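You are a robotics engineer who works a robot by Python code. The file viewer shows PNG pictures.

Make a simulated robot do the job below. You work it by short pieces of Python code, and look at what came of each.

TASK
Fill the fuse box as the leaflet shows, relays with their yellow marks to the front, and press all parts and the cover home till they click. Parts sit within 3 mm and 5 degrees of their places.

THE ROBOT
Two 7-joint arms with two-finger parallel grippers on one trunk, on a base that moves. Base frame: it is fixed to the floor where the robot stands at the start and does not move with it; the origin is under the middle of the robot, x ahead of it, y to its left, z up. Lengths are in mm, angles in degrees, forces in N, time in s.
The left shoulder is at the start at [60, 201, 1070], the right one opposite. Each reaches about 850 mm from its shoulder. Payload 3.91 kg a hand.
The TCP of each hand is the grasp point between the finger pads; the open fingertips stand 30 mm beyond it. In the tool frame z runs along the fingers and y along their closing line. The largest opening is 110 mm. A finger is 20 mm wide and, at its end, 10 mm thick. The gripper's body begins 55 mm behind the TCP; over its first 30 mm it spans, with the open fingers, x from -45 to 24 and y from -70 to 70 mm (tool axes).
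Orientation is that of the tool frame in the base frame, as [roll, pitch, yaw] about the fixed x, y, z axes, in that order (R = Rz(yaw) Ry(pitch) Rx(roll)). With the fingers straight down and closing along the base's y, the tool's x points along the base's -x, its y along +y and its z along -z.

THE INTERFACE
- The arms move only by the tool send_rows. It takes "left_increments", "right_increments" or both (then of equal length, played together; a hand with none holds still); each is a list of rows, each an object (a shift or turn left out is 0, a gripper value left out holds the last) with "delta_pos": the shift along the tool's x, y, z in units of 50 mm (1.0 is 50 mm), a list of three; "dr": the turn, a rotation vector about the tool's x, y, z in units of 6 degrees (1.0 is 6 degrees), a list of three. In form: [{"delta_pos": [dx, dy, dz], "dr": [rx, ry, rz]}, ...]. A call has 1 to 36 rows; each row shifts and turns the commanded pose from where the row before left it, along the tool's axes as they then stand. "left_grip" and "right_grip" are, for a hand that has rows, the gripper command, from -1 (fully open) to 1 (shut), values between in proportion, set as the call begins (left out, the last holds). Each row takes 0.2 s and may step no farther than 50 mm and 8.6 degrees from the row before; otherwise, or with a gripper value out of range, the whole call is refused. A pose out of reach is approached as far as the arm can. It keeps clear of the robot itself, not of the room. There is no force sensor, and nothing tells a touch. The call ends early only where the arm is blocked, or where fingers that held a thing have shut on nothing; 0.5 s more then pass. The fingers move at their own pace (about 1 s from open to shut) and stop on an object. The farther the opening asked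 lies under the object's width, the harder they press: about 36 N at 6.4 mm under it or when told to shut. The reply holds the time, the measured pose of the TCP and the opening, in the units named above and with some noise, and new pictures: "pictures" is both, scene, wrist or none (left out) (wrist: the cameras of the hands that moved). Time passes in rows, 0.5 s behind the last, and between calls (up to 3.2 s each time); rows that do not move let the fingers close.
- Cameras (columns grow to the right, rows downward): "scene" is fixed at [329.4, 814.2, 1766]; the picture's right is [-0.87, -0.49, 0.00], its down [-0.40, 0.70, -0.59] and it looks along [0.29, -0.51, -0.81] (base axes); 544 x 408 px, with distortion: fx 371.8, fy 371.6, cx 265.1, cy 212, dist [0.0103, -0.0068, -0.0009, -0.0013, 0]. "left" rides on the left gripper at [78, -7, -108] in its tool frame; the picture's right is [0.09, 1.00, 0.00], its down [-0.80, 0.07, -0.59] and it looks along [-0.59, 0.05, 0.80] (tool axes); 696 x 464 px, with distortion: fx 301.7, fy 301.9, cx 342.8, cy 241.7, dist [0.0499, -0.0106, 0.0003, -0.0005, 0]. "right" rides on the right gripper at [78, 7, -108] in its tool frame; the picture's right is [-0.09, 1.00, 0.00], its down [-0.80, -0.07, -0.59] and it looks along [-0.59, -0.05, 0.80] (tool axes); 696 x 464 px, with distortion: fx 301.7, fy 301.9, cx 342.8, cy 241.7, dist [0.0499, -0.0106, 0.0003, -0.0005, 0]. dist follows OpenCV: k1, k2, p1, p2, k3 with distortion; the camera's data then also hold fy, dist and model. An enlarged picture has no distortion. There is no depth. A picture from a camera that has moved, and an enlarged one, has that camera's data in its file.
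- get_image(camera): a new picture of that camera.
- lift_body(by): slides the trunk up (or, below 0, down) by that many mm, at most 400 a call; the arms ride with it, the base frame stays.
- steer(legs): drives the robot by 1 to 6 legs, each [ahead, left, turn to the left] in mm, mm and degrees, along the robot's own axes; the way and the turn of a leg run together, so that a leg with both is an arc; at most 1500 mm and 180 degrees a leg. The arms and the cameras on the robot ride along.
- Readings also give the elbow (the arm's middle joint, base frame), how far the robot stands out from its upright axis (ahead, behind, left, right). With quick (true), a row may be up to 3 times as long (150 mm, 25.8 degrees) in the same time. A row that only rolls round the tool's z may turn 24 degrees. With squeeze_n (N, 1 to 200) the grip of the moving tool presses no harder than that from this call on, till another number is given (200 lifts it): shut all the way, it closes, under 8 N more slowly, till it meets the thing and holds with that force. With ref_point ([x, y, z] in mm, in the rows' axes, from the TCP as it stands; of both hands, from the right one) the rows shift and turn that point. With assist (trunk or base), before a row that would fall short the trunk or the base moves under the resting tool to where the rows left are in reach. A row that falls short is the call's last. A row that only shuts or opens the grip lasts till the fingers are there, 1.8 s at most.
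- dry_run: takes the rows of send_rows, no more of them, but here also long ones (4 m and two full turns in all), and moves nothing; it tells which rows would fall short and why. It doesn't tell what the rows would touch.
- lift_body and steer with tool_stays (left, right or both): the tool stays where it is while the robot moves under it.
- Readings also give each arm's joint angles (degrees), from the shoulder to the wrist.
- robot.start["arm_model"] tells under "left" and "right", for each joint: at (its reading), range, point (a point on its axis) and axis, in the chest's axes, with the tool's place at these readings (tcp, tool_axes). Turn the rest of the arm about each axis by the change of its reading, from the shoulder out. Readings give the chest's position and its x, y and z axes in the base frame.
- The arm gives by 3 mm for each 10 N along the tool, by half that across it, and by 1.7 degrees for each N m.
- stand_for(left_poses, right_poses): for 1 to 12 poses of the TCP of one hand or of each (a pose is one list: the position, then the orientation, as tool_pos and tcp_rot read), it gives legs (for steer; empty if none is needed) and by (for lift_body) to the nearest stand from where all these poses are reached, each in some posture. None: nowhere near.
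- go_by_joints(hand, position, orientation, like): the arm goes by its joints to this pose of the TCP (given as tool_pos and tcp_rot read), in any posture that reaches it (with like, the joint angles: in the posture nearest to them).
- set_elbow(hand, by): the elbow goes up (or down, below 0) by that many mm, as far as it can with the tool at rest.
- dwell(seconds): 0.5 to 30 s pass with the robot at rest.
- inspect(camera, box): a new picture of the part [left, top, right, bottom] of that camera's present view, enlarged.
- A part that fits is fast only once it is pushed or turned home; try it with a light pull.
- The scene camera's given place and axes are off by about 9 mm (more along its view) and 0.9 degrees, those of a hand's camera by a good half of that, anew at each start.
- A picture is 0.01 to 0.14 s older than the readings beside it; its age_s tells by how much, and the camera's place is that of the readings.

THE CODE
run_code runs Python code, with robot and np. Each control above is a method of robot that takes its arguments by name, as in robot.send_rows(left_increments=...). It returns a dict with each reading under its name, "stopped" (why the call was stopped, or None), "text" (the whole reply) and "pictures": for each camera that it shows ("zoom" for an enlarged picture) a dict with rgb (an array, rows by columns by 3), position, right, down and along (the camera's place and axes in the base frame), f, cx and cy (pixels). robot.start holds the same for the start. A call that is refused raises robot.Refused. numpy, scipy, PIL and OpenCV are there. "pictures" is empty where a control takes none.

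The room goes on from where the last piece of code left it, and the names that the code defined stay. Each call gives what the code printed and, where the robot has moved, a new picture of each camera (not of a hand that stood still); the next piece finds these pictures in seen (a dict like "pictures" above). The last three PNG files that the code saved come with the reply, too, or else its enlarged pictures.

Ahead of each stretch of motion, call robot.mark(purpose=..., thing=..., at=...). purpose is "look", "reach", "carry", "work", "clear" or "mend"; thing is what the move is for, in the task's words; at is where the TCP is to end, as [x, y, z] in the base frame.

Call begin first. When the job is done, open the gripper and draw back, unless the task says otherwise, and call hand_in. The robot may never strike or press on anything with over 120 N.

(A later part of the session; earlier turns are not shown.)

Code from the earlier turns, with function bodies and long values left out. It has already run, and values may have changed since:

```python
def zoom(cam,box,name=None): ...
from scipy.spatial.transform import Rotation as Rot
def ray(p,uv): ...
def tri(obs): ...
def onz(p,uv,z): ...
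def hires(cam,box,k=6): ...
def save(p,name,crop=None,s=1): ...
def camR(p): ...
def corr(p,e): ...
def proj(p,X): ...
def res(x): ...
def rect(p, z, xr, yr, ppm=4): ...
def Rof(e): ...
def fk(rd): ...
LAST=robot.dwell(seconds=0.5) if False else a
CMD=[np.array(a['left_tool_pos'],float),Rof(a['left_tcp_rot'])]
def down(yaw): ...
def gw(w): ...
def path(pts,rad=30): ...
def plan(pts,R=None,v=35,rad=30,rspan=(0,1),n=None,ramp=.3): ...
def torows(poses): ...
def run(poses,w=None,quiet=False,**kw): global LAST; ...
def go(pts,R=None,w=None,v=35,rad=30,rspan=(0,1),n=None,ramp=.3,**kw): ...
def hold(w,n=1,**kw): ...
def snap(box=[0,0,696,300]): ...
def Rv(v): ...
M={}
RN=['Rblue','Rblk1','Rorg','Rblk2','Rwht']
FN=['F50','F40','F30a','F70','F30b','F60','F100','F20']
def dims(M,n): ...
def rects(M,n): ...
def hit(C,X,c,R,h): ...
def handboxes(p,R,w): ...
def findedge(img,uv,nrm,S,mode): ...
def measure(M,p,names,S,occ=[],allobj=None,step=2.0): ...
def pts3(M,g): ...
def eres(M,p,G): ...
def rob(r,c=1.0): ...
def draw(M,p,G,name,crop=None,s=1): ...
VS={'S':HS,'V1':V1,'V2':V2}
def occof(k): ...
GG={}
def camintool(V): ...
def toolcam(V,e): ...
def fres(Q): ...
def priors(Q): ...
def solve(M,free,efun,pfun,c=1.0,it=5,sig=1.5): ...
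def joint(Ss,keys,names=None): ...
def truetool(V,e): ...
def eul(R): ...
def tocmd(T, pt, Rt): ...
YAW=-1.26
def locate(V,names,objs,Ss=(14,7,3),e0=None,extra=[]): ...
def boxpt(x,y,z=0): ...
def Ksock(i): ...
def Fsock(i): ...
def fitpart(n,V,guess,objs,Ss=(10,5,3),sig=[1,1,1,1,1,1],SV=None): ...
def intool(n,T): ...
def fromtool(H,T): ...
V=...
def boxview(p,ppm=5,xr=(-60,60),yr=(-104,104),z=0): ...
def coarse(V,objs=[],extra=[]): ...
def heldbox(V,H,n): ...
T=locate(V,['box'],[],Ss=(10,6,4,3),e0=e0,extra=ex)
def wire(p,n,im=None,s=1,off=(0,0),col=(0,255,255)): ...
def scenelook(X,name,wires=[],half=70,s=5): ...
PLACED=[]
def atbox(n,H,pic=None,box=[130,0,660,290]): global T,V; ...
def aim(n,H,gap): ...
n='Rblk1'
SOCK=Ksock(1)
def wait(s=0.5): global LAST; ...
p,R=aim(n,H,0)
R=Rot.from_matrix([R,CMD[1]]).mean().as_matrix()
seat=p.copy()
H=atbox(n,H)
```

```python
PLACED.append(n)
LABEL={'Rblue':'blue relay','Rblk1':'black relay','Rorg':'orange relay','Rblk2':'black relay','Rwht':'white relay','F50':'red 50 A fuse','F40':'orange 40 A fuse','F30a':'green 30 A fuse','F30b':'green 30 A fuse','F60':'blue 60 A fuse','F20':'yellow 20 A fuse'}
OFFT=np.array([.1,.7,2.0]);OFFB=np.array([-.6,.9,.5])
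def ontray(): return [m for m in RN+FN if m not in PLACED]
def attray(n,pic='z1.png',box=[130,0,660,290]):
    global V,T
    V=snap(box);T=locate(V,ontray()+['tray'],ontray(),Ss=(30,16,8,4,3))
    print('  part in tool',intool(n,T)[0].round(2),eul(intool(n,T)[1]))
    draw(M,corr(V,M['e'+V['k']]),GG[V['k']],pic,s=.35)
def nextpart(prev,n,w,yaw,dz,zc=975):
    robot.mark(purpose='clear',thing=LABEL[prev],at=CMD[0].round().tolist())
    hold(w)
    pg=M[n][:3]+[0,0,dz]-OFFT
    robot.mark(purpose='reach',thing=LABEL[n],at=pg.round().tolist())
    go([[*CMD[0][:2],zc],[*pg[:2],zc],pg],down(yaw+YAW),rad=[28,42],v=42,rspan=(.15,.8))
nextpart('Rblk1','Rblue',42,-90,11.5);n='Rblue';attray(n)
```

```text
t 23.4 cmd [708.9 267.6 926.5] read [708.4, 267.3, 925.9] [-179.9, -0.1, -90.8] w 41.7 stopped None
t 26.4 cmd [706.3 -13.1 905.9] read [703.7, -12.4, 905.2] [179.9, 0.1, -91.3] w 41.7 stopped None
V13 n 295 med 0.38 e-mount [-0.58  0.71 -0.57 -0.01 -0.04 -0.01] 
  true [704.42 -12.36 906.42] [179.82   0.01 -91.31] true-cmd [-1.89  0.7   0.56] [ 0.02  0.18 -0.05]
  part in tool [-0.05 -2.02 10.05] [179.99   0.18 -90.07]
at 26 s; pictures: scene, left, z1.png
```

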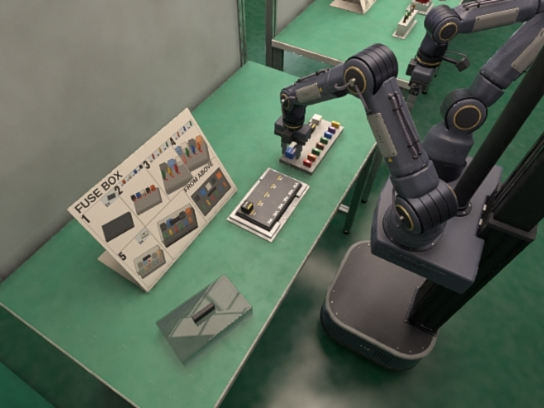

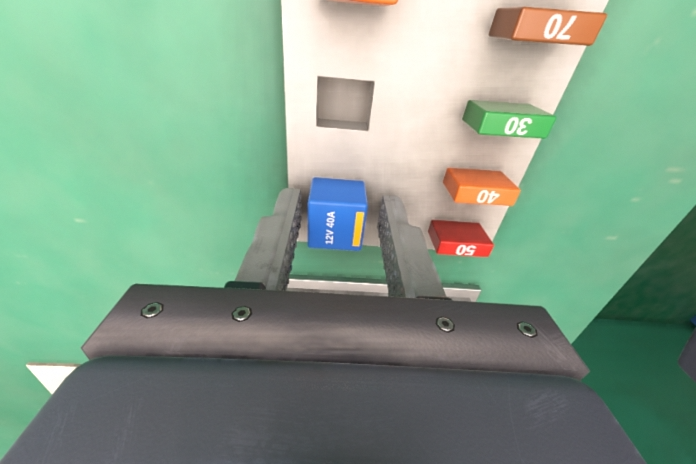

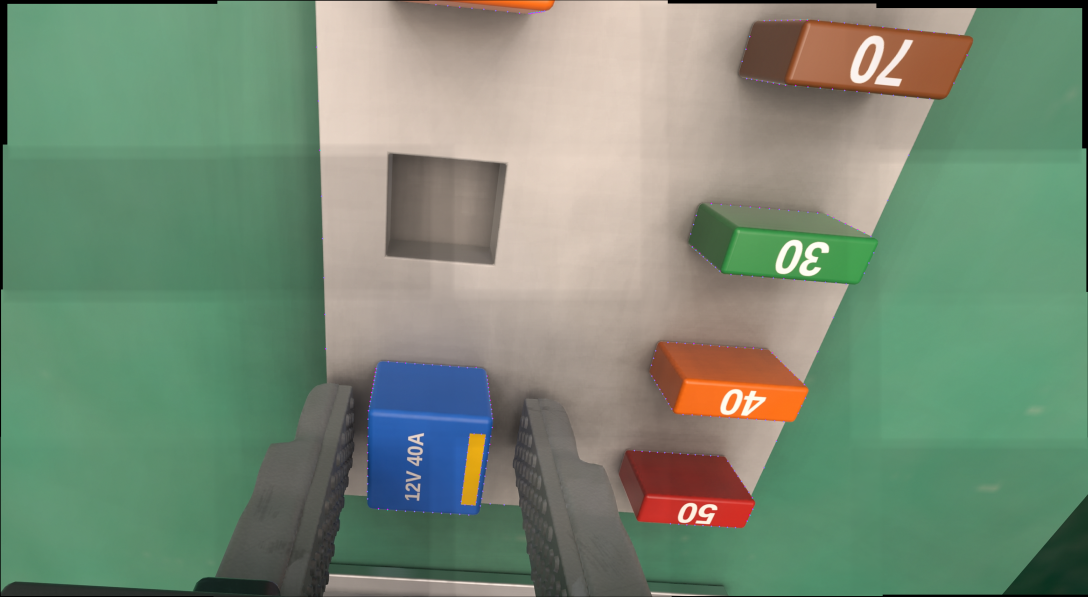

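```python
def grip(n,dz,gain=.7):
    d=M[n][:3]+[0,0,dz]-T[0];d[2]=d[2] if abs(d[2])>1.6 else 0
    if np.linalg.norm(d)>.7:
        p=CMD[0]+gain*d;run([(p,CMD[1])]*3,0)
    else: hold(0)
    wd=dims(M,n)[1];ok=wd-3.5<LAST['left_width']<wd
    return ok,(np.array([0,0,T[0][2]+gain*d[2]-M[n][2]+.5]),intool(n,T)[1])
def carry(n,H,yaw,gap=19,zc=975):
    R=down(yaw+YAW);ph=SOCK+[0,0,dims(M,n)[2]+gap]-R@H[0]-OFFB
    robot.mark(purpose='carry',thing=LABEL[n],at=(ph-[0,0,gap]).round().tolist())
    go([[*CMD[0][:2],zc],[*ph[:2],zc],ph],R,rad=[zc-CMD[0][2]-24,zc-ph[2]-6],v=36,ramp=.35)
def fitheld(n,V,guess):
    # wide search first, since the grip may shift the part by a millimetre or two
    return fitpart0(n,V,guess,PLACED,Ss=(20,10,5,3),sig=[1.5,1.5,1.5,1,1,1])
fitpart0=fitpart
def atbox(n,H,pic='z1.png',box=[130,0,660,290]):
    global V,T
    V=snap(box);ex=heldbox(V,H,n);objs=list(PLACED)
    T=locate(V,['box'],objs,Ss=(10,6,4,3),e0=coarse(V,objs,ex),extra=ex)
    G,_=fitheld(n,V,fromtool(H,T))
    H2=intool(n,T);print('  in tool',H2[0].round(2),eul(H2[1]),' OFF SOCKET',offs(n).round(2))
    if pic: draw(M,corr(V,M['e'+V['k']]),GG[V['k']]+G,pic,s=.4)
    return H2
def offs(n): return M[n][:3]-Rv(M[n][3:])[:,2]*dims(M,n)[2]-SOCK
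ok,H=grip(n,11.5);SOCK=Ksock(2)
if ok:
    carry(n,H,-90);H=atbox(n,H)
```

```text
t 27.5 cmd [707.7 -13.1 905.9] read [706.4, -14.0, 905.2] [179.8, 0.1, -91.3] w 27.1 stopped None
t 30.7 cmd [708.2 226.7 943. ] read [707.7, 226.2, 942.6] [179.8, 0.1, -91.2] w 27.1 stopped None
V14 n 254 med 0.15 e-mount [ 0.41 -0.39  0.22  0.02 -0.08  0.13] 
  true [708.06 226.1  942.9 ] [179.49   0.03 -91.33] true-cmd [-0.18 -0.62 -0.12] [ 0.04  0.51 -0.07]
Rblue [707.99 226.41 933.76   0.11   0.2   -1.34] sd [0.03 0.11 0.12 0.21 0.15 0.17] n 114 0.18 0 
  in tool [-0.3  -0.    9.14] [-179.93    0.32  -89.99]  OFF SOCKET [ 0.26 -1.16 19.79]
at 31 s; pictures: scene, left, z1.png
```

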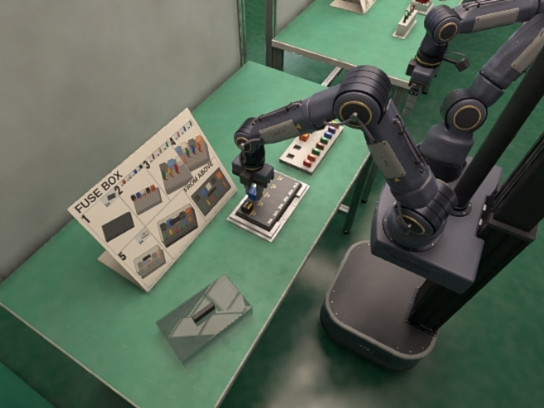

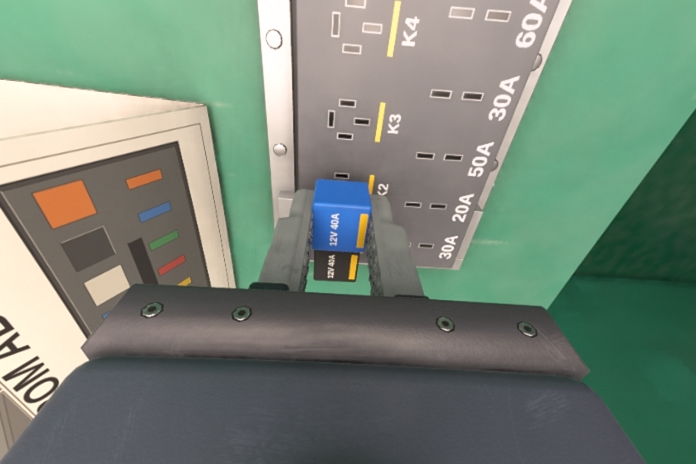

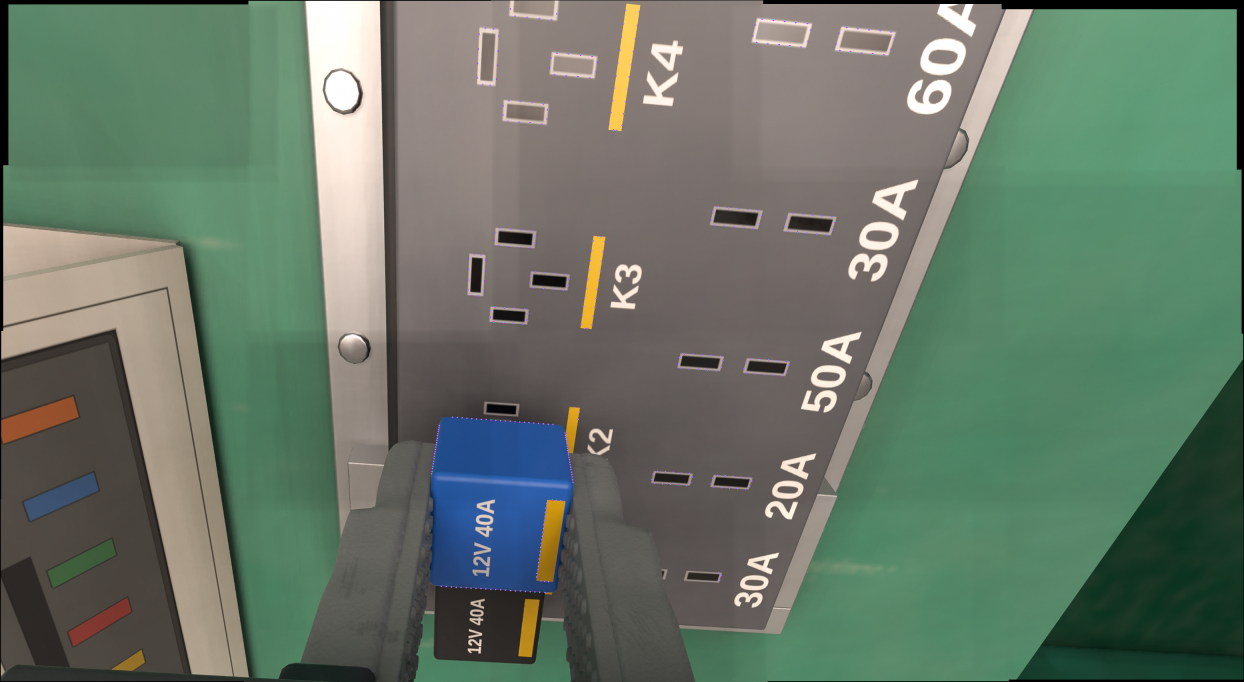

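```python
def aim(n,H,gap):
    dR=Rot.from_matrix(Rv(M['box'][3:])@Rv(M[n][3:]).T).as_rotvec()
    dR=np.where(abs(dR)>np.radians(.45),dR*.8,0);D=Rot.from_rotvec(dR).as_matrix()
    tip=M[n][:3]-Rv(M[n][3:])[:,2]*(dims(M,n)[2]+6)
    return tocmd(T,SOCK+[0,0,gap-6]+D@(T[0]-tip),D@T[1])
def lower(n,gap):
    global H
    g0=offs(n)[2];p,R=aim(n,H,gap)
    go([p+[0,0,(g0-gap)*.7],p],R,v=3,rad=1.5,rspan=(0,.5));H=atbox(n,H)
def feed(n,pin=11):
    lower(n,pin+2.5)
    if np.linalg.norm(offs(n)[:2])>1.3: lower(n,pin+1)
    lower(n,pin-4)
    return offs(n)[2]<pin-2.3
feed(n)
```

```text
t 31.7 cmd [708.  227.9 936.7] read [708.1, 227.1, 936.7] [179.8, 0.1, -91.3] w 27.1 stopped None
V15 n 246 med 0.18 e-mount [-1.18  0.35 -0.28 -0.03 -0.03  0.04] 
  true [708.5  228.42 938.24] [179.55   0.04 -91.37] true-cmd [0.5  0.55 1.5 ] [ 0.05  0.45 -0.11]
Rblue [708.44 228.71 929.11   0.12   0.16  -1.39] sd [0.03 0.11 0.12 0.22 0.15 0.17] n 114 0.21 0 
  in tool [-0.28 -0.01  9.13] [-179.92    0.29  -89.98]  OFF SOCKET [ 0.73  1.15 15.14]
t 32.4 cmd [707.3 226.7 933.6] read [706.9, 227.0, 933.4] [179.8, 0.1, -91.3] w 27.1 stopped None
V16 n 237 med 0.18 e-mount [-0.27 -0.07 -0.35  0.02 -0.01  0.09] 
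  true [707.44 228.04 934.08] [179.57   0.07 -91.36] true-cmd [0.15 1.33 0.49] [ 0.08  0.43 -0.1 ]
Rblue [707.38 228.34 924.98   0.12   0.14  -1.37] sd [0.03 0.11 0.12 0.21 0.15 0.17] n 114 0.17 0 
  in tool [-0.28 -0.01  9.11] [-179.95    0.28  -89.99]  OFF SOCKET [-0.32  0.77 11.01]
t 33.2 cmd [707.6 225.9 929.6] read [707.4, 225.8, 930.3] [179.9, 0.0, -91.3] w 27.1 stopped None
V17 n 244 med 0.21 e-mount [-0.3  -0.52  0.57  0.01 -0.03  0.05] 
  true [707.72 227.09 931.36] [179.7   -0.01 -91.39] true-cmd [0.1  1.16 1.78] [-0.    0.3  -0.13]
Rblue [707.69 227.36 922.27   0.02   0.05  -1.39] sd [0.03 0.11 0.12 0.21 0.15 0.17] n 114 0.19 0 
  in tool [-0.28 -0.01  9.09] [-179.97    0.25  -90.  ]  OFF SOCKET [ 0.04 -0.25  8.3 ]
at 33 s; pictures: scene, left, z1.png
```

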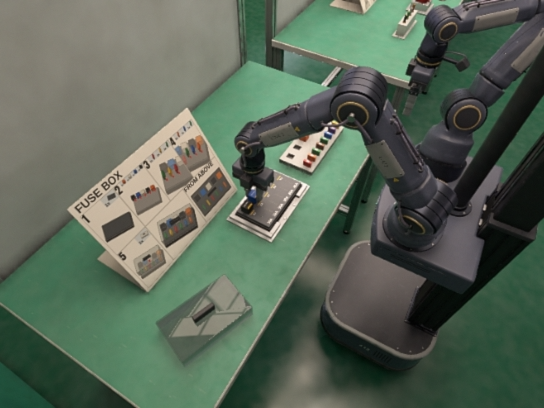

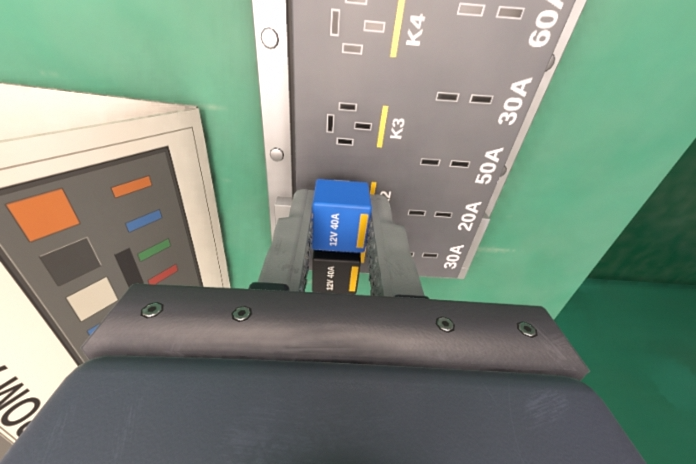

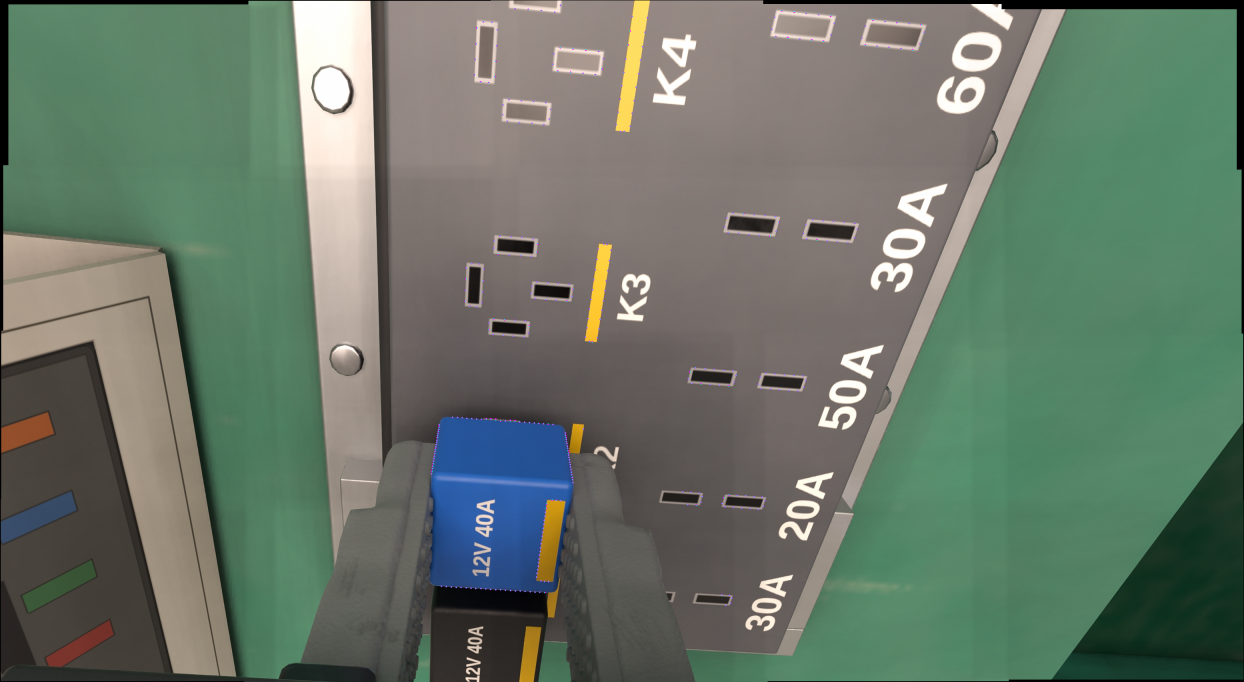

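```python
def press(n,over=9.5,pull=2.5):
    global H
    robot.mark(purpose='work',thing=LABEL[n],at=(T[0]-[0,0,offs(n)[2]]).round().tolist())
    seat=CMD[0]-offs(n)*[.5,.5,0];seat[2]=SOCK[2]+dims(M,n)[2]+H[0][2]-1.5
    go([seat-[0,0,over]],v=4.5);h0=H[0][2];H=atbox(n,H,pic=None);g1=offs(n)[2]
    if g1>0.2: print('NOT DOWN');return False
    go([seat+[0,0,pull+H[0][2]-h0]],v=5);H=atbox(n,H);g2=offs(n)[2]
    print('pressed',g1.round(2),'pulled',g2.round(2));return g2<0.1
ok=press(n);print(ok)
```

```text
t 34.5 cmd [707.6 226.1 912.1] read [707.4, 226.9, 921.9] [-179.9, 0.1, -91.2] w 27.1 stopped None
V18 n 242 med 0.23 e-mount [-0.61 -0.38 -0.18  0.01 -0.03  0.04] 
  true [707.62 226.95 922.93] [179.86   0.14 -91.35] true-cmd [ 0.02  0.9  10.87] [ 0.15  0.14 -0.09]
Rblue [707.63 227.27 913.82   0.2   -0.06  -1.36] sd [0.03 0.11 0.12 0.21 0.15 0.17] n 114 0.19 0 
  in tool [-0.29 -0.02  9.11] [-179.94    0.2   -89.99]  OFF SOCKET [ 0.02 -0.26 -0.15]
t 35.8 cmd [707.6 226.1 924.1] read [707.8, 226.8, 923.5] [179.9, 0.2, -91.3] w 27.1 stopped None
V19 n 247 med 0.31 e-mount [-0.68  0.07  1.21  0.12  0.02  0.15] 
  true [707.91 227.02 923.25] [179.55   0.03 -91.35] true-cmd [ 0.31  0.97 -0.83] [ 0.04  0.45 -0.09]
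Rblue [707.87 227.31 914.16   0.09   0.3   -1.35] sd [0.03 0.11 0.12 0.22 0.15 0.17] n 114 0.18 0 
  in tool [-0.29 -0.03  9.09] [-179.94    0.15  -90.  ]  OFF SOCKET [ 0.1  -0.26  0.19]
pressed -0.15 pulled 0.19
False
at 36 s; pictures: scene, left, z1.png
```

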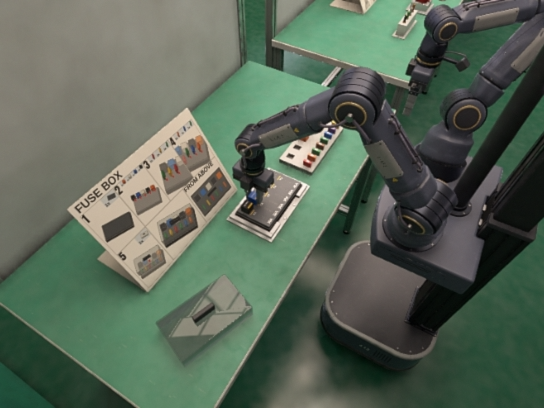

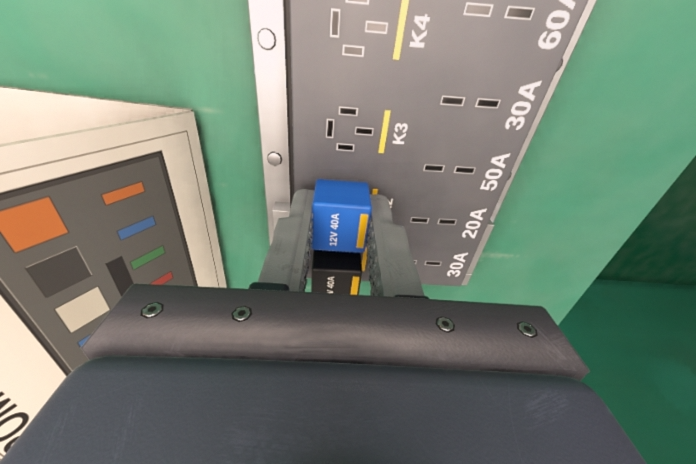

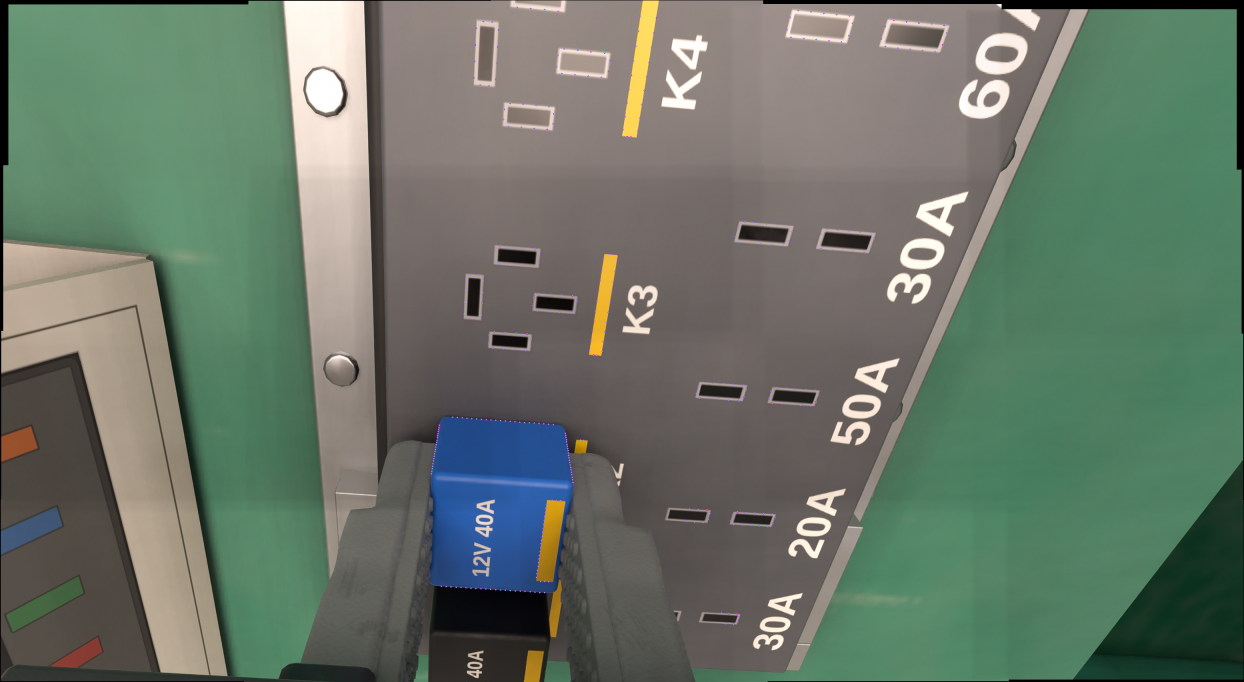

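```python
PLACED.append(n);SOCKS={'Rblk1':Ksock(1),'Rblue':Ksock(2)};VL={'Rblk1':VS['V12'],'Rblue':V}
OFFT=np.array([-1.2,.7,1.0]);OFFB=np.array([0,1.0,1.5])
nextpart('Rblue','Rwht',42,-90,11);n='Rwht';attray(n)
def checkplaced(pic='z2.png'):
    SV=hires('scene',[220,160,315,245]);ps=corr(SV,M['eS']);Tn=(np.array(LAST['left_tool_pos']),Rof(LAST['left_tcp_rot']))
    occ=handboxes(*Tn,LAST['left_width'])
    for m in PLACED:
        Vm=VL[m];p=corr(Vm,M['e'+Vm['k']]);g0=M[m].copy();g0[3:5]=0
        for S_ in(4,3):
            G=measure(M,p,[m],S_,handboxes(*Vm['T'],Vm['rd']['left_width']),allobj=[],step=1);G2=measure(M,ps,[m],2.5,occ,allobj=PLACED,step=1)
            solve(M,{m:None},lambda Q:np.r_[eres(Q,p,G)*.4,eres(Q,ps,G2)],lambda Q:(Q[m]-g0)/[2,2,2,.3,.3,1],c=.7,it=2)
        print(m,'off',(M[m][:3]-[0,0,dims(M,m)[2]]-SOCKS[m]).round(2),'rot',(M[m][3:]-M['box'][3:]).round(2))
    save(SV,pic,s=1.5)
checkplaced()
```

```text
t 36.6 cmd [707.6 226.1 924.1] read [706.9, 227.8, 924.4] [180.0, -0.1, -91.2] w 41.9 stopped None
t 41.4 cmd [ 703.1 -213.   906.4] read [701.4, -213.7, 908.1] [-180.0, -0.1, -91.4] w 41.9 stopped None
V20 n 215 med 0.63 e-mount [-0.09  0.52 -1.12 -0.02  0.05  0.05] 
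  true [ 701.37 -212.47  907.93] [179.85  -0.14 -91.22] true-cmd [-1.76  0.51  1.57] [-0.14  0.15  0.04]
  part in tool [-0.23 -0.58 11.57] [-179.86    0.15  -89.82]
Rblk1 off [-0.06  0.36 -0.73] rot [-0.1   0.08  0.59]
Rblue off [ 0.    0.21 -0.6 ] rot [-0.13  0.19  0.16]
at 41 s; pictures: scene, left, z1.png, z2.png
```

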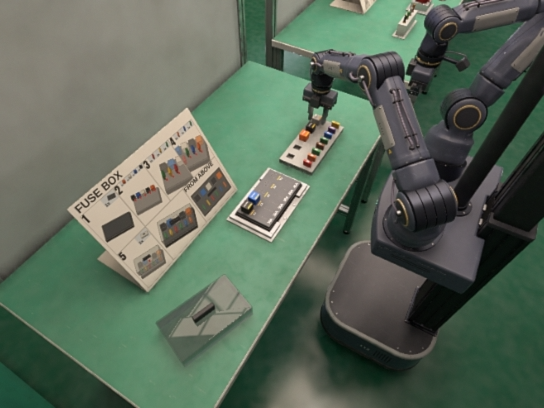

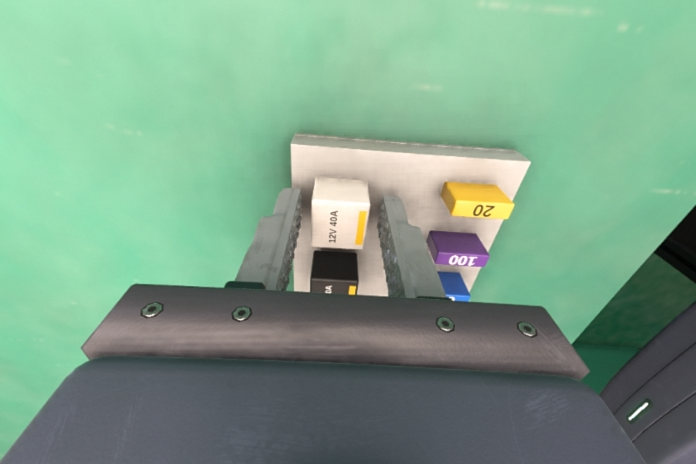

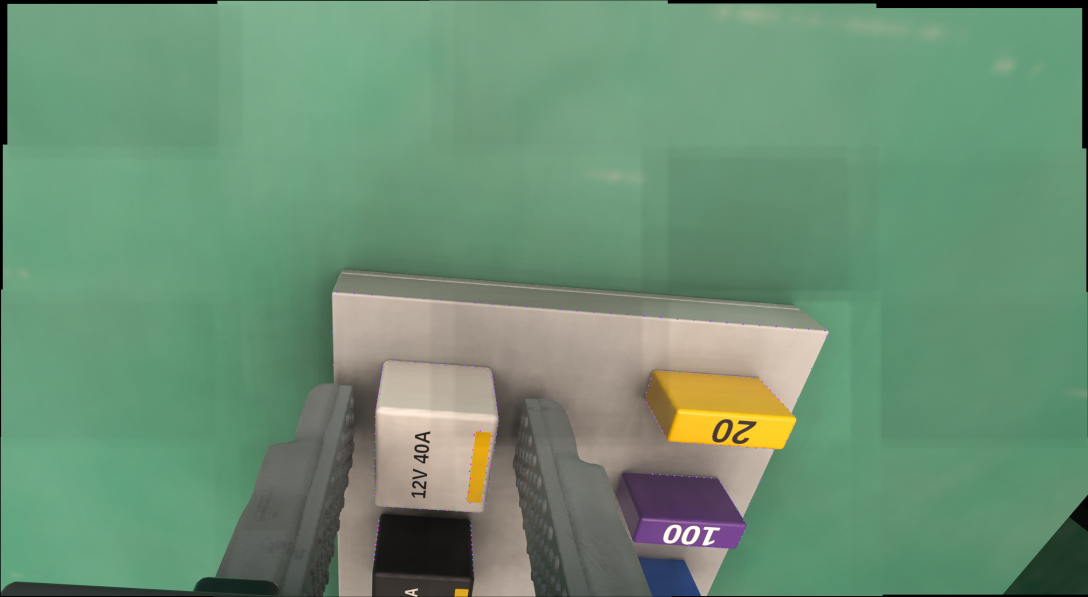

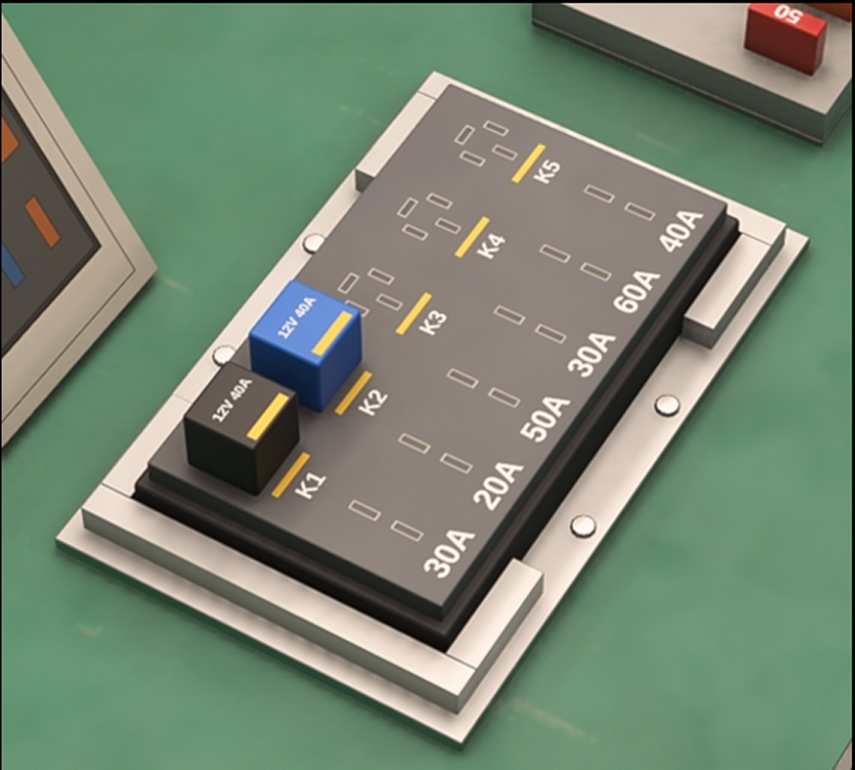

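```python
def lower(n,gap,prior=0):
    global H
    g0=offs(n)[2];p,R=aim(n,H,gap);p=p+prior*((T[0]-CMD[0])-OFFB)
    go([p+[0,0,(CMD[0][2]-p[2])*.7],p],R,v=2.5,rad=1.5,rspan=(0,.5));H=atbox(n,H)
def good(): return np.median(abs(eres(M,corr(V,M['e'+V['k']]),GG[V['k']])))<.6
def feed(n,pin=11):
    lower(n,pin+2,prior=.85)
    if not good(): return False
    if np.linalg.norm(offs(n)[:2])>1.5: lower(n,pin+.5)
    lower(n,pin-4.5,prior=.2)
    return good() and offs(n)[2]<pin-2.5
ok,H=grip(n,11);SOCK=SOCKS[n]=Ksock(3)
if ok:
    carry(n,H,-90,gap=21);H=atbox(n,H)
    if good() and np.linalg.norm(offs(n)[:2])<3: print(feed(n))
SV=scenelook(M[n][:3]-[0,0,20],'z2.png',[n],s=3)
```

```text
t 42.6 cmd [ 703.1 -213.   906.4] read [701.8, -213.4, 908.5] [179.8, 0.1, -91.3] w 26.6 stopped None
t 47.7 cmd [706.8 186.6 945.5] read [705.9, 187.9, 943.6] [179.8, 0.1, -91.3] w 26.6 stopped None
V21 n 248 med 0.19 e-mount [-0.18  0.27  0.63 -0.03 -0.02  0.07] 
  true [706.78 187.97 945.11] [179.67   0.01 -91.36] true-cmd [ 0.01  1.34 -0.43] [ 0.01  0.33 -0.1 ]
Rwht [706.75 188.07 933.37   0.49   0.26  -1.28] sd [0.03 0.11 0.13 0.21 0.16 0.19] n 111 0.19 0 
  in tool [-0.09 -0.04 11.73] [-179.52    0.07  -90.08]  OFF SOCKET [-0.14  0.67 19.41]
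t 48.9 cmd [706.9 186.5 937.5] read [706.2, 186.2, 937.6] [180.0, -0.5, -91.2] w 26.6 stopped None
V22 n 237 med 0.18 e-mount [ 0.81 -0.02 -0.16  0.02 -0.05  0.14] 
  true [706.7  186.94 937.8 ] [179.88  -0.39 -91.36] true-cmd [-0.24  0.43  0.31] [ 0.01  0.13 -0.1 ]
Rwht [706.73 186.94 926.1    0.08   0.04  -1.35] sd [0.03 0.12 0.13 0.25 0.16 0.19] n 111 0.17 0 
  in tool [-0.08 -0.05 11.71] [-179.53    0.08  -90.  ]  OFF SOCKET [-0.06 -0.66 12.13]
t 50.0 cmd [707.  187.  931.6] read [706.3, 187.9, 932.7] [-179.9, -0.5, -91.2] w 26.6 stopped None
V23 n 237 med 0.21 e-mount [ 0.09  0.07 -0.33  0.06 -0.07  0.16] 
  true [706.71 187.57 933.92] [179.93  -0.44 -91.41] true-cmd [-0.24  0.52  2.29] [-0.04  0.08 -0.15]
Rwht [706.75 187.56 922.22  -0.    -0.01  -1.4 ] sd [0.03 0.13 0.13 0.26 0.16 0.19] n 110 0.16 0 
  in tool [-0.08 -0.05 11.7 ] [-179.56    0.07  -90.01]  OFF SOCKET [-0.02 -0.08  8.25]
True
at 50 s; pictures: scene, left, z1.png, z2.png
```

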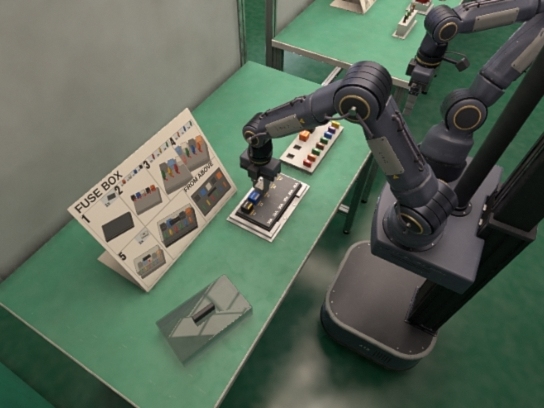

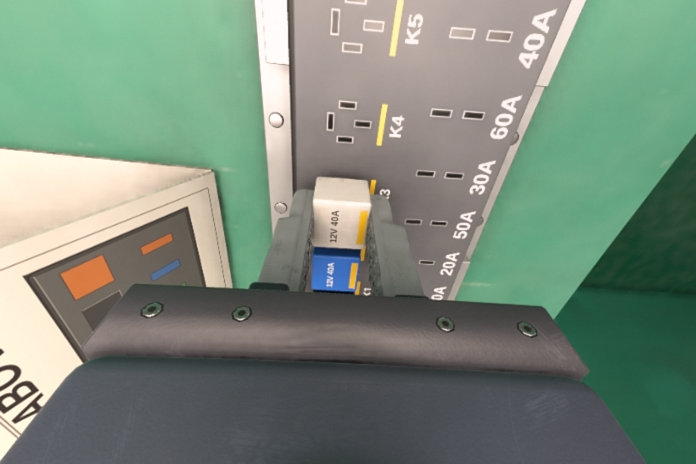

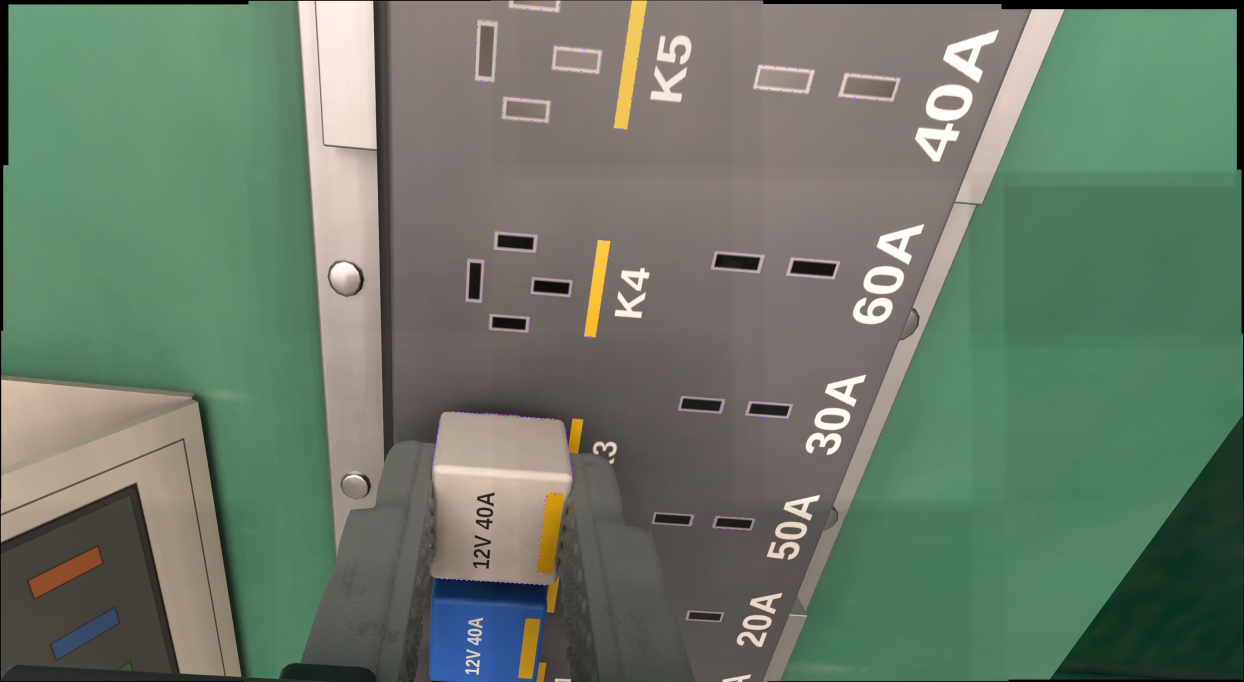

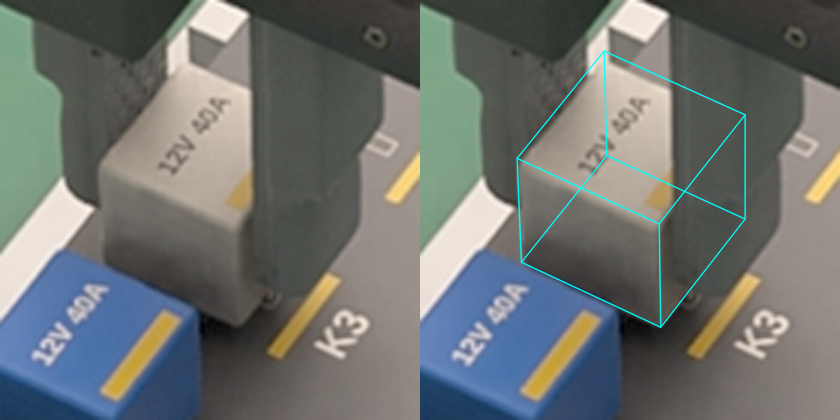

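```python
def press(n,over=9.5,pull=3.0):
    global H
    robot.mark(purpose='work',thing=LABEL[n],at=(T[0]-[0,0,offs(n)[2]]).round().tolist())
    seat=CMD[0]-offs(n)*[.5,.5,0];seat[2]=SOCK[2]+dims(M,n)[2]+H[0][2]-1.5
    go([seat-[0,0,over]],v=4.5);H=atbox(n,H,pic='z3.png');g1=offs(n)[2];z1_=T[0][2]
    if g1>0.4 or LAST['stopped']: print('NOT DOWN');return False
    go([[*seat[:2],z1_-1.5+pull+.3]],v=5);H=atbox(n,H,pic='z3.png');g2=offs(n)[2]
    print('pressed',g1.round(2),'pulled',g2.round(2),'tool rose',(T[0][2]-z1_).round(2))
    ok=g2-g1<.6 and good()
    if ok: PLACED.append(n);VL[n]=V
    return ok
if press(n):
    nextpart(n,'Rblk2',42,-90,11);n='Rblk2';attray(n);checkplaced()
```

```text
t 51.2 cmd [707.  187.1 914.7] read [705.9, 186.4, 924.4] [-179.9, -0.2, -91.3] w 26.6 stopped None
V24 n 233 med 0.22 e-mount [-0.66 -0.25 -0.04  0.04 -0.08  0.07] 
  true [706.65 187.37 925.53] [-179.96   -0.25  -91.39] true-cmd [-0.31  0.29 10.86] [ 0.14 -0.04 -0.13]
Rwht [706.72 187.42 913.82   0.21  -0.08  -1.42] sd [0.03 0.11 0.13 0.22 0.16 0.19] n 111 0.2 0 
  in tool [-0.1  -0.06 11.71] [-179.54    0.04  -89.97]  OFF SOCKET [-0.   -0.12 -0.15]
t 52.4 cmd [707.  187.1 927.3] read [704.9, 188.3, 925.6] [-179.8, -0.4, -91.4] w 26.6 stopped None
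V25 n 234 med 0.28 e-mount [-0.97 -0.48 -0.59 -0.13  0.13  0.09] 
  true [706.78 187.37 925.97] [179.98  -0.32 -91.27] true-cmd [-0.18  0.29 -1.36] [ 0.08  0.03 -0.01]
Rwht [706.84 187.41 914.26   0.13  -0.    -1.3 ] sd [0.03 0.12 0.13 0.22 0.16 0.19] n 111 0.23 0 
  in tool [-0.1  -0.07 11.71] [-179.55    0.02  -89.97]  OFF SOCKET [ 0.08 -0.16  0.29]
pressed -0.15 pulled 0.29 tool rose 0.44
t 53.5 cmd [707.  187.1 927.3] read [706.9, 188.5, 927.1] [-179.8, -0.4, -91.4] w 42.0 stopped None
t 56.9 cmd [ 704.3 -163.   906.4] read [703.4, -164.5, 905.6] [179.8, 0.0, -91.2] w 42.0 stopped None
V26 n 293 med 0.44 e-mount [-0.71 -0.24 -0.43 -0.03  0.02  0.05] 
  true [ 704.16 -163.95  906.67] [179.72  -0.05 -91.21] true-cmd [-0.11 -0.93  0.31] [-0.04  0.28  0.05]
  part in tool [-1.61  1.07 10.31] [-179.95    0.28  -90.13]
Rblk1 off [-0.07  0.51 -0.94] rot [-0.15  0.06  0.59]
Rblue off [-0.13  0.32 -0.77] rot [-0.14  0.15 -0.  ]
Rwht off [-0.1   0.35 -0.6 ] rot [-0.14  0.17  0.32]
at 57 s; pictures: scene, left, z3.png, z1.png, z2.png
```

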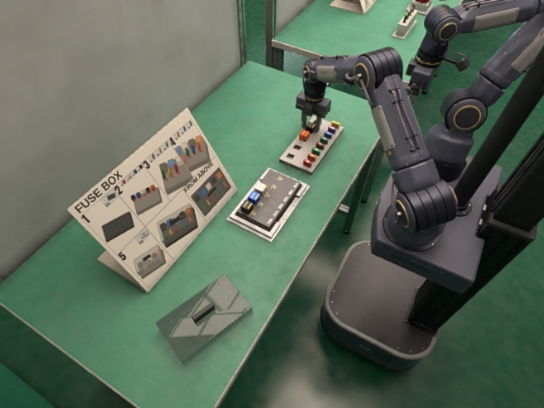

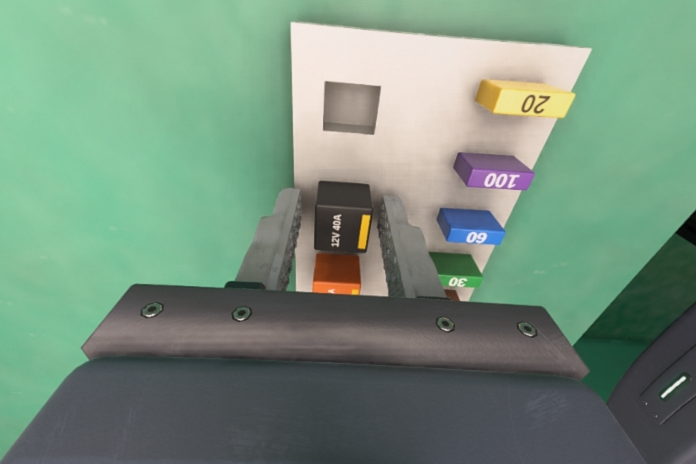

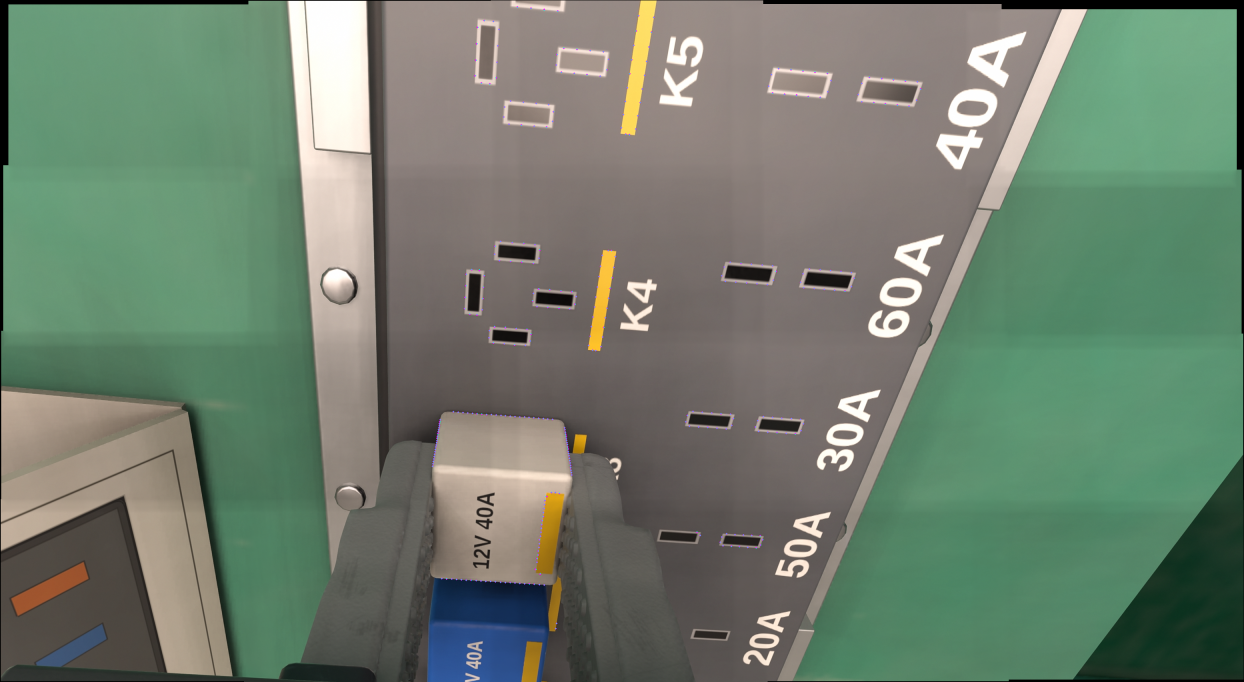

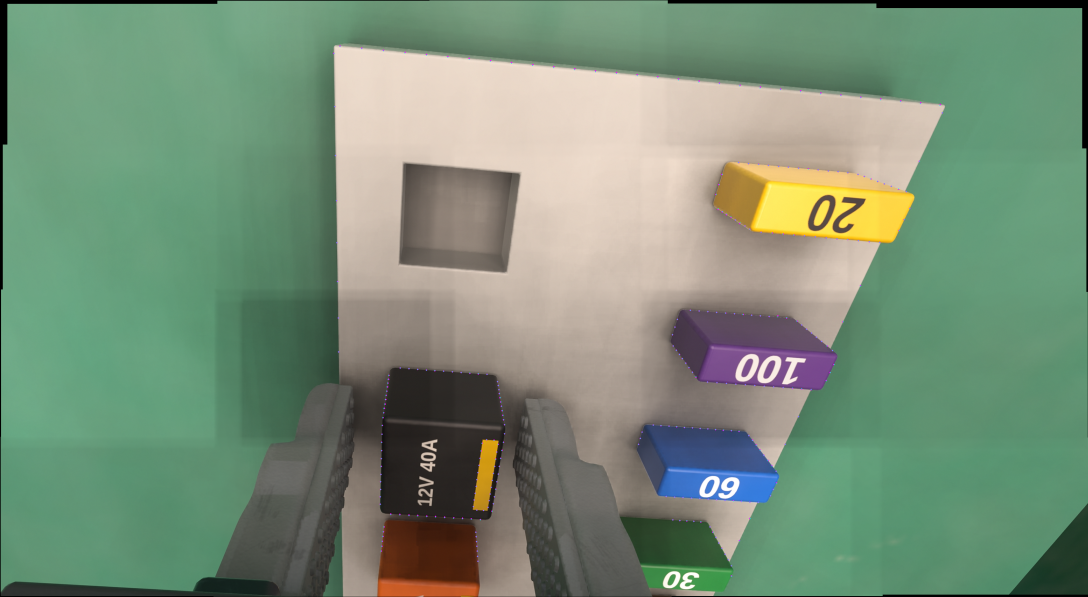

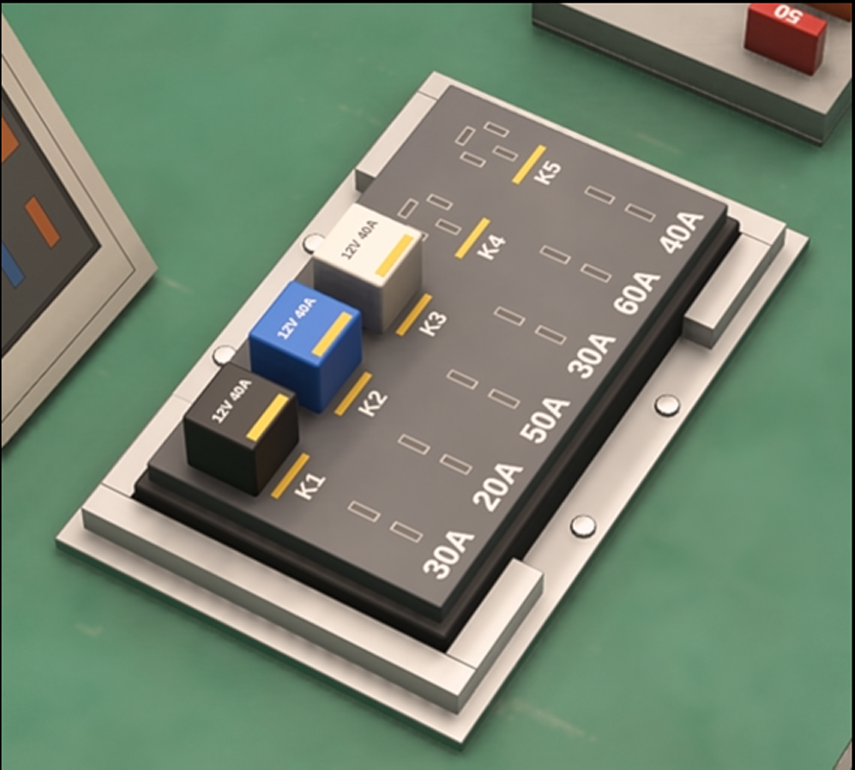

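```python
OFFB=np.array([-.1,.6,1.0])
ok,H=grip(n,11);SOCK=SOCKS[n]=Ksock(4)
if ok:
    carry(n,H,-90,gap=21);H=atbox(n,H)
    if good() and np.linalg.norm(offs(n)[:2])<3:
        ok=feed(n);print(ok)
        if ok and press(n):
            nextpart(n,'Rorg',42,-90,11);n='Rorg';attray(n);checkplaced()
```

```text
t 58.4 cmd [ 703.5 -161.9  906.4] read [702.6, -162.0, 905.1] [179.8, 0.2, -91.2] w 27.0 stopped None
t 62.3 cmd [706.  147.  944.8] read [704.1, 148.7, 943.9] [179.8, 0.1, -91.2] w 27.0 stopped None
V27 n 154 med 0.16 e-mount [ 0.06  0.07 -0.16  0.    0.    0.03] 
  true [705.31 148.77 945.53] [179.63   0.09 -91.22] true-cmd [-0.69  1.72  0.75] [0.1  0.37 0.04]
Rblk2 [705.18 148.77 935.21   0.19   0.12  -1.28] sd [0.03 0.11 0.13 0.21 0.14 0.17] n 114 0.17 0 
  in tool [ 0.02  0.06 10.32] [-179.9     0.25  -89.94]  OFF SOCKET [-0.76  1.22 21.24]
t 64.0 cmd [706.3 146.8 936.3] read [705.5, 148.2, 935.6] [179.8, 0.1, -91.2] w 27.0 stopped None
V28 n 145 med 0.16 e-mount [ 0.01 -1.15  0.25 -0.    0.01 -0.01] 
  true [705.27 148.25 936.92] [179.66   0.04 -91.22] true-cmd [-1.    1.49  0.59] [0.05 0.34 0.04]
Rblk2 [705.17 148.17 926.82   0.16   0.16  -1.26] sd [0.03 0.11 0.12 0.2  0.14 0.17] n 114 0.1 0 
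  in tool [ 0.09  0.04 10.1 ] [-179.89    0.18  -89.96]  OFF SOCKET [-0.8   0.6  12.85]
t 65.0 cmd [706.9 146.3 929.9] read [706.1, 147.0, 930.8] [179.7, 0.2, -91.3] w 27.0 stopped None
V29 n 145 med 0.17 e-mount [-1.93 -0.4  -1.21 -0.05 -0.03 -0.07] 
  true [706.17 147.56 931.94] [179.56   0.12 -91.18] true-cmd [-0.74  1.24  2.04] [0.13 0.44 0.08]
Rblk2 [706.04 147.51 921.8    0.25   0.22  -1.24] sd [0.03 0.11 0.13 0.2  0.17 0.17] n 113 0.12 0 
  in tool [ 0.07  0.05 10.14] [-179.86    0.22  -89.94]  OFF SOCKET [ 0.05 -0.01  7.83]
True
t 66.3 cmd [706.9 146.3 913.1] read [704.9, 148.8, 923.8] [179.9, 0.0, -91.2] w 27.0 stopped None
V30 n 143 med 0.18 e-mount [-1.37 -0.65 -0.34 -0.02 -0.03 -0.06] 
  true [705.93 147.72 923.55] [179.89  -0.04 -91.12] true-cmd [-0.95  1.39 10.44] [-0.04  0.11  0.14]
Rblk2 [705.88 147.6  913.48   0.16  -0.14  -1.23] sd [0.03 0.11 0.13 0.19 0.17 0.17] n 114 0.09 0 
  in tool [ 0.11  0.02 10.07] [-179.8     0.25  -89.89]  OFF SOCKET [ 0.06  0.03 -0.49]
t 67.3 cmd [706.9 146.3 925.4] read [706.3, 147.8, 923.2] [179.8, -0.1, -91.1] w 27.0 stopped None
V31 n 142 med 0.16 e-mount [ 0.31 -0.59 -1.    0.01 -0.08  0.14] 
  true [706.05 147.77 923.53] [179.68  -0.04 -91.22] true-cmd [-0.83  1.44 -1.82] [-0.04  0.32  0.04]
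Rblk2 [705.98 147.65 913.47   0.16   0.07  -1.34] sd [0.03 0.11 0.13 0.19 0.18 0.17] n 114 0.08 0 
  in tool [ 0.11  0.02 10.06] [-179.8     0.25  -89.88]  OFF SOCKET [ 0.05  0.09 -0.5 ]
pressed -0.49 pulled -0.5 tool rose -0.02
t 68.8 cmd [706.9 146.3 925.4] read [706.3, 147.3, 923.5] [179.7, 0.0, -91.1] w 41.8 stopped None
t 72.3 cmd [ 705.4 -113.1  906.4] read [704.0, -112.3, 905.6] [179.8, 0.0, -91.1] w 41.8 stopped None
V32 n 278 med 0.43 e-mount [-0.44 -0.65 -0.09  0.06 -0.04 -0.02] 
  true [ 704.53 -111.95  906.16] [179.65  -0.12 -91.11] true-cmd [-0.84  1.14 -0.2 ] [-0.12  0.36  0.15]
  part in tool [0.42 0.29 9.8 ] [-179.88    0.35  -89.81]
Rblk1 off [ 0.05  0.32 -0.58] rot [-0.12  0.04  0.22]
Rblue off [ 0.14  0.13 -0.42] rot [-0.13  0.13 -0.21]
Rwht off [ 0.03  0.14 -0.22] rot [-0.1  -0.04  0.06]
Rblk2 off [ 0.15 -0.03 -0.37] rot [ 0.05 -0.05 -0.29]
at 72 s; pictures: scene, left, z3.png, z1.png, z2.png
```

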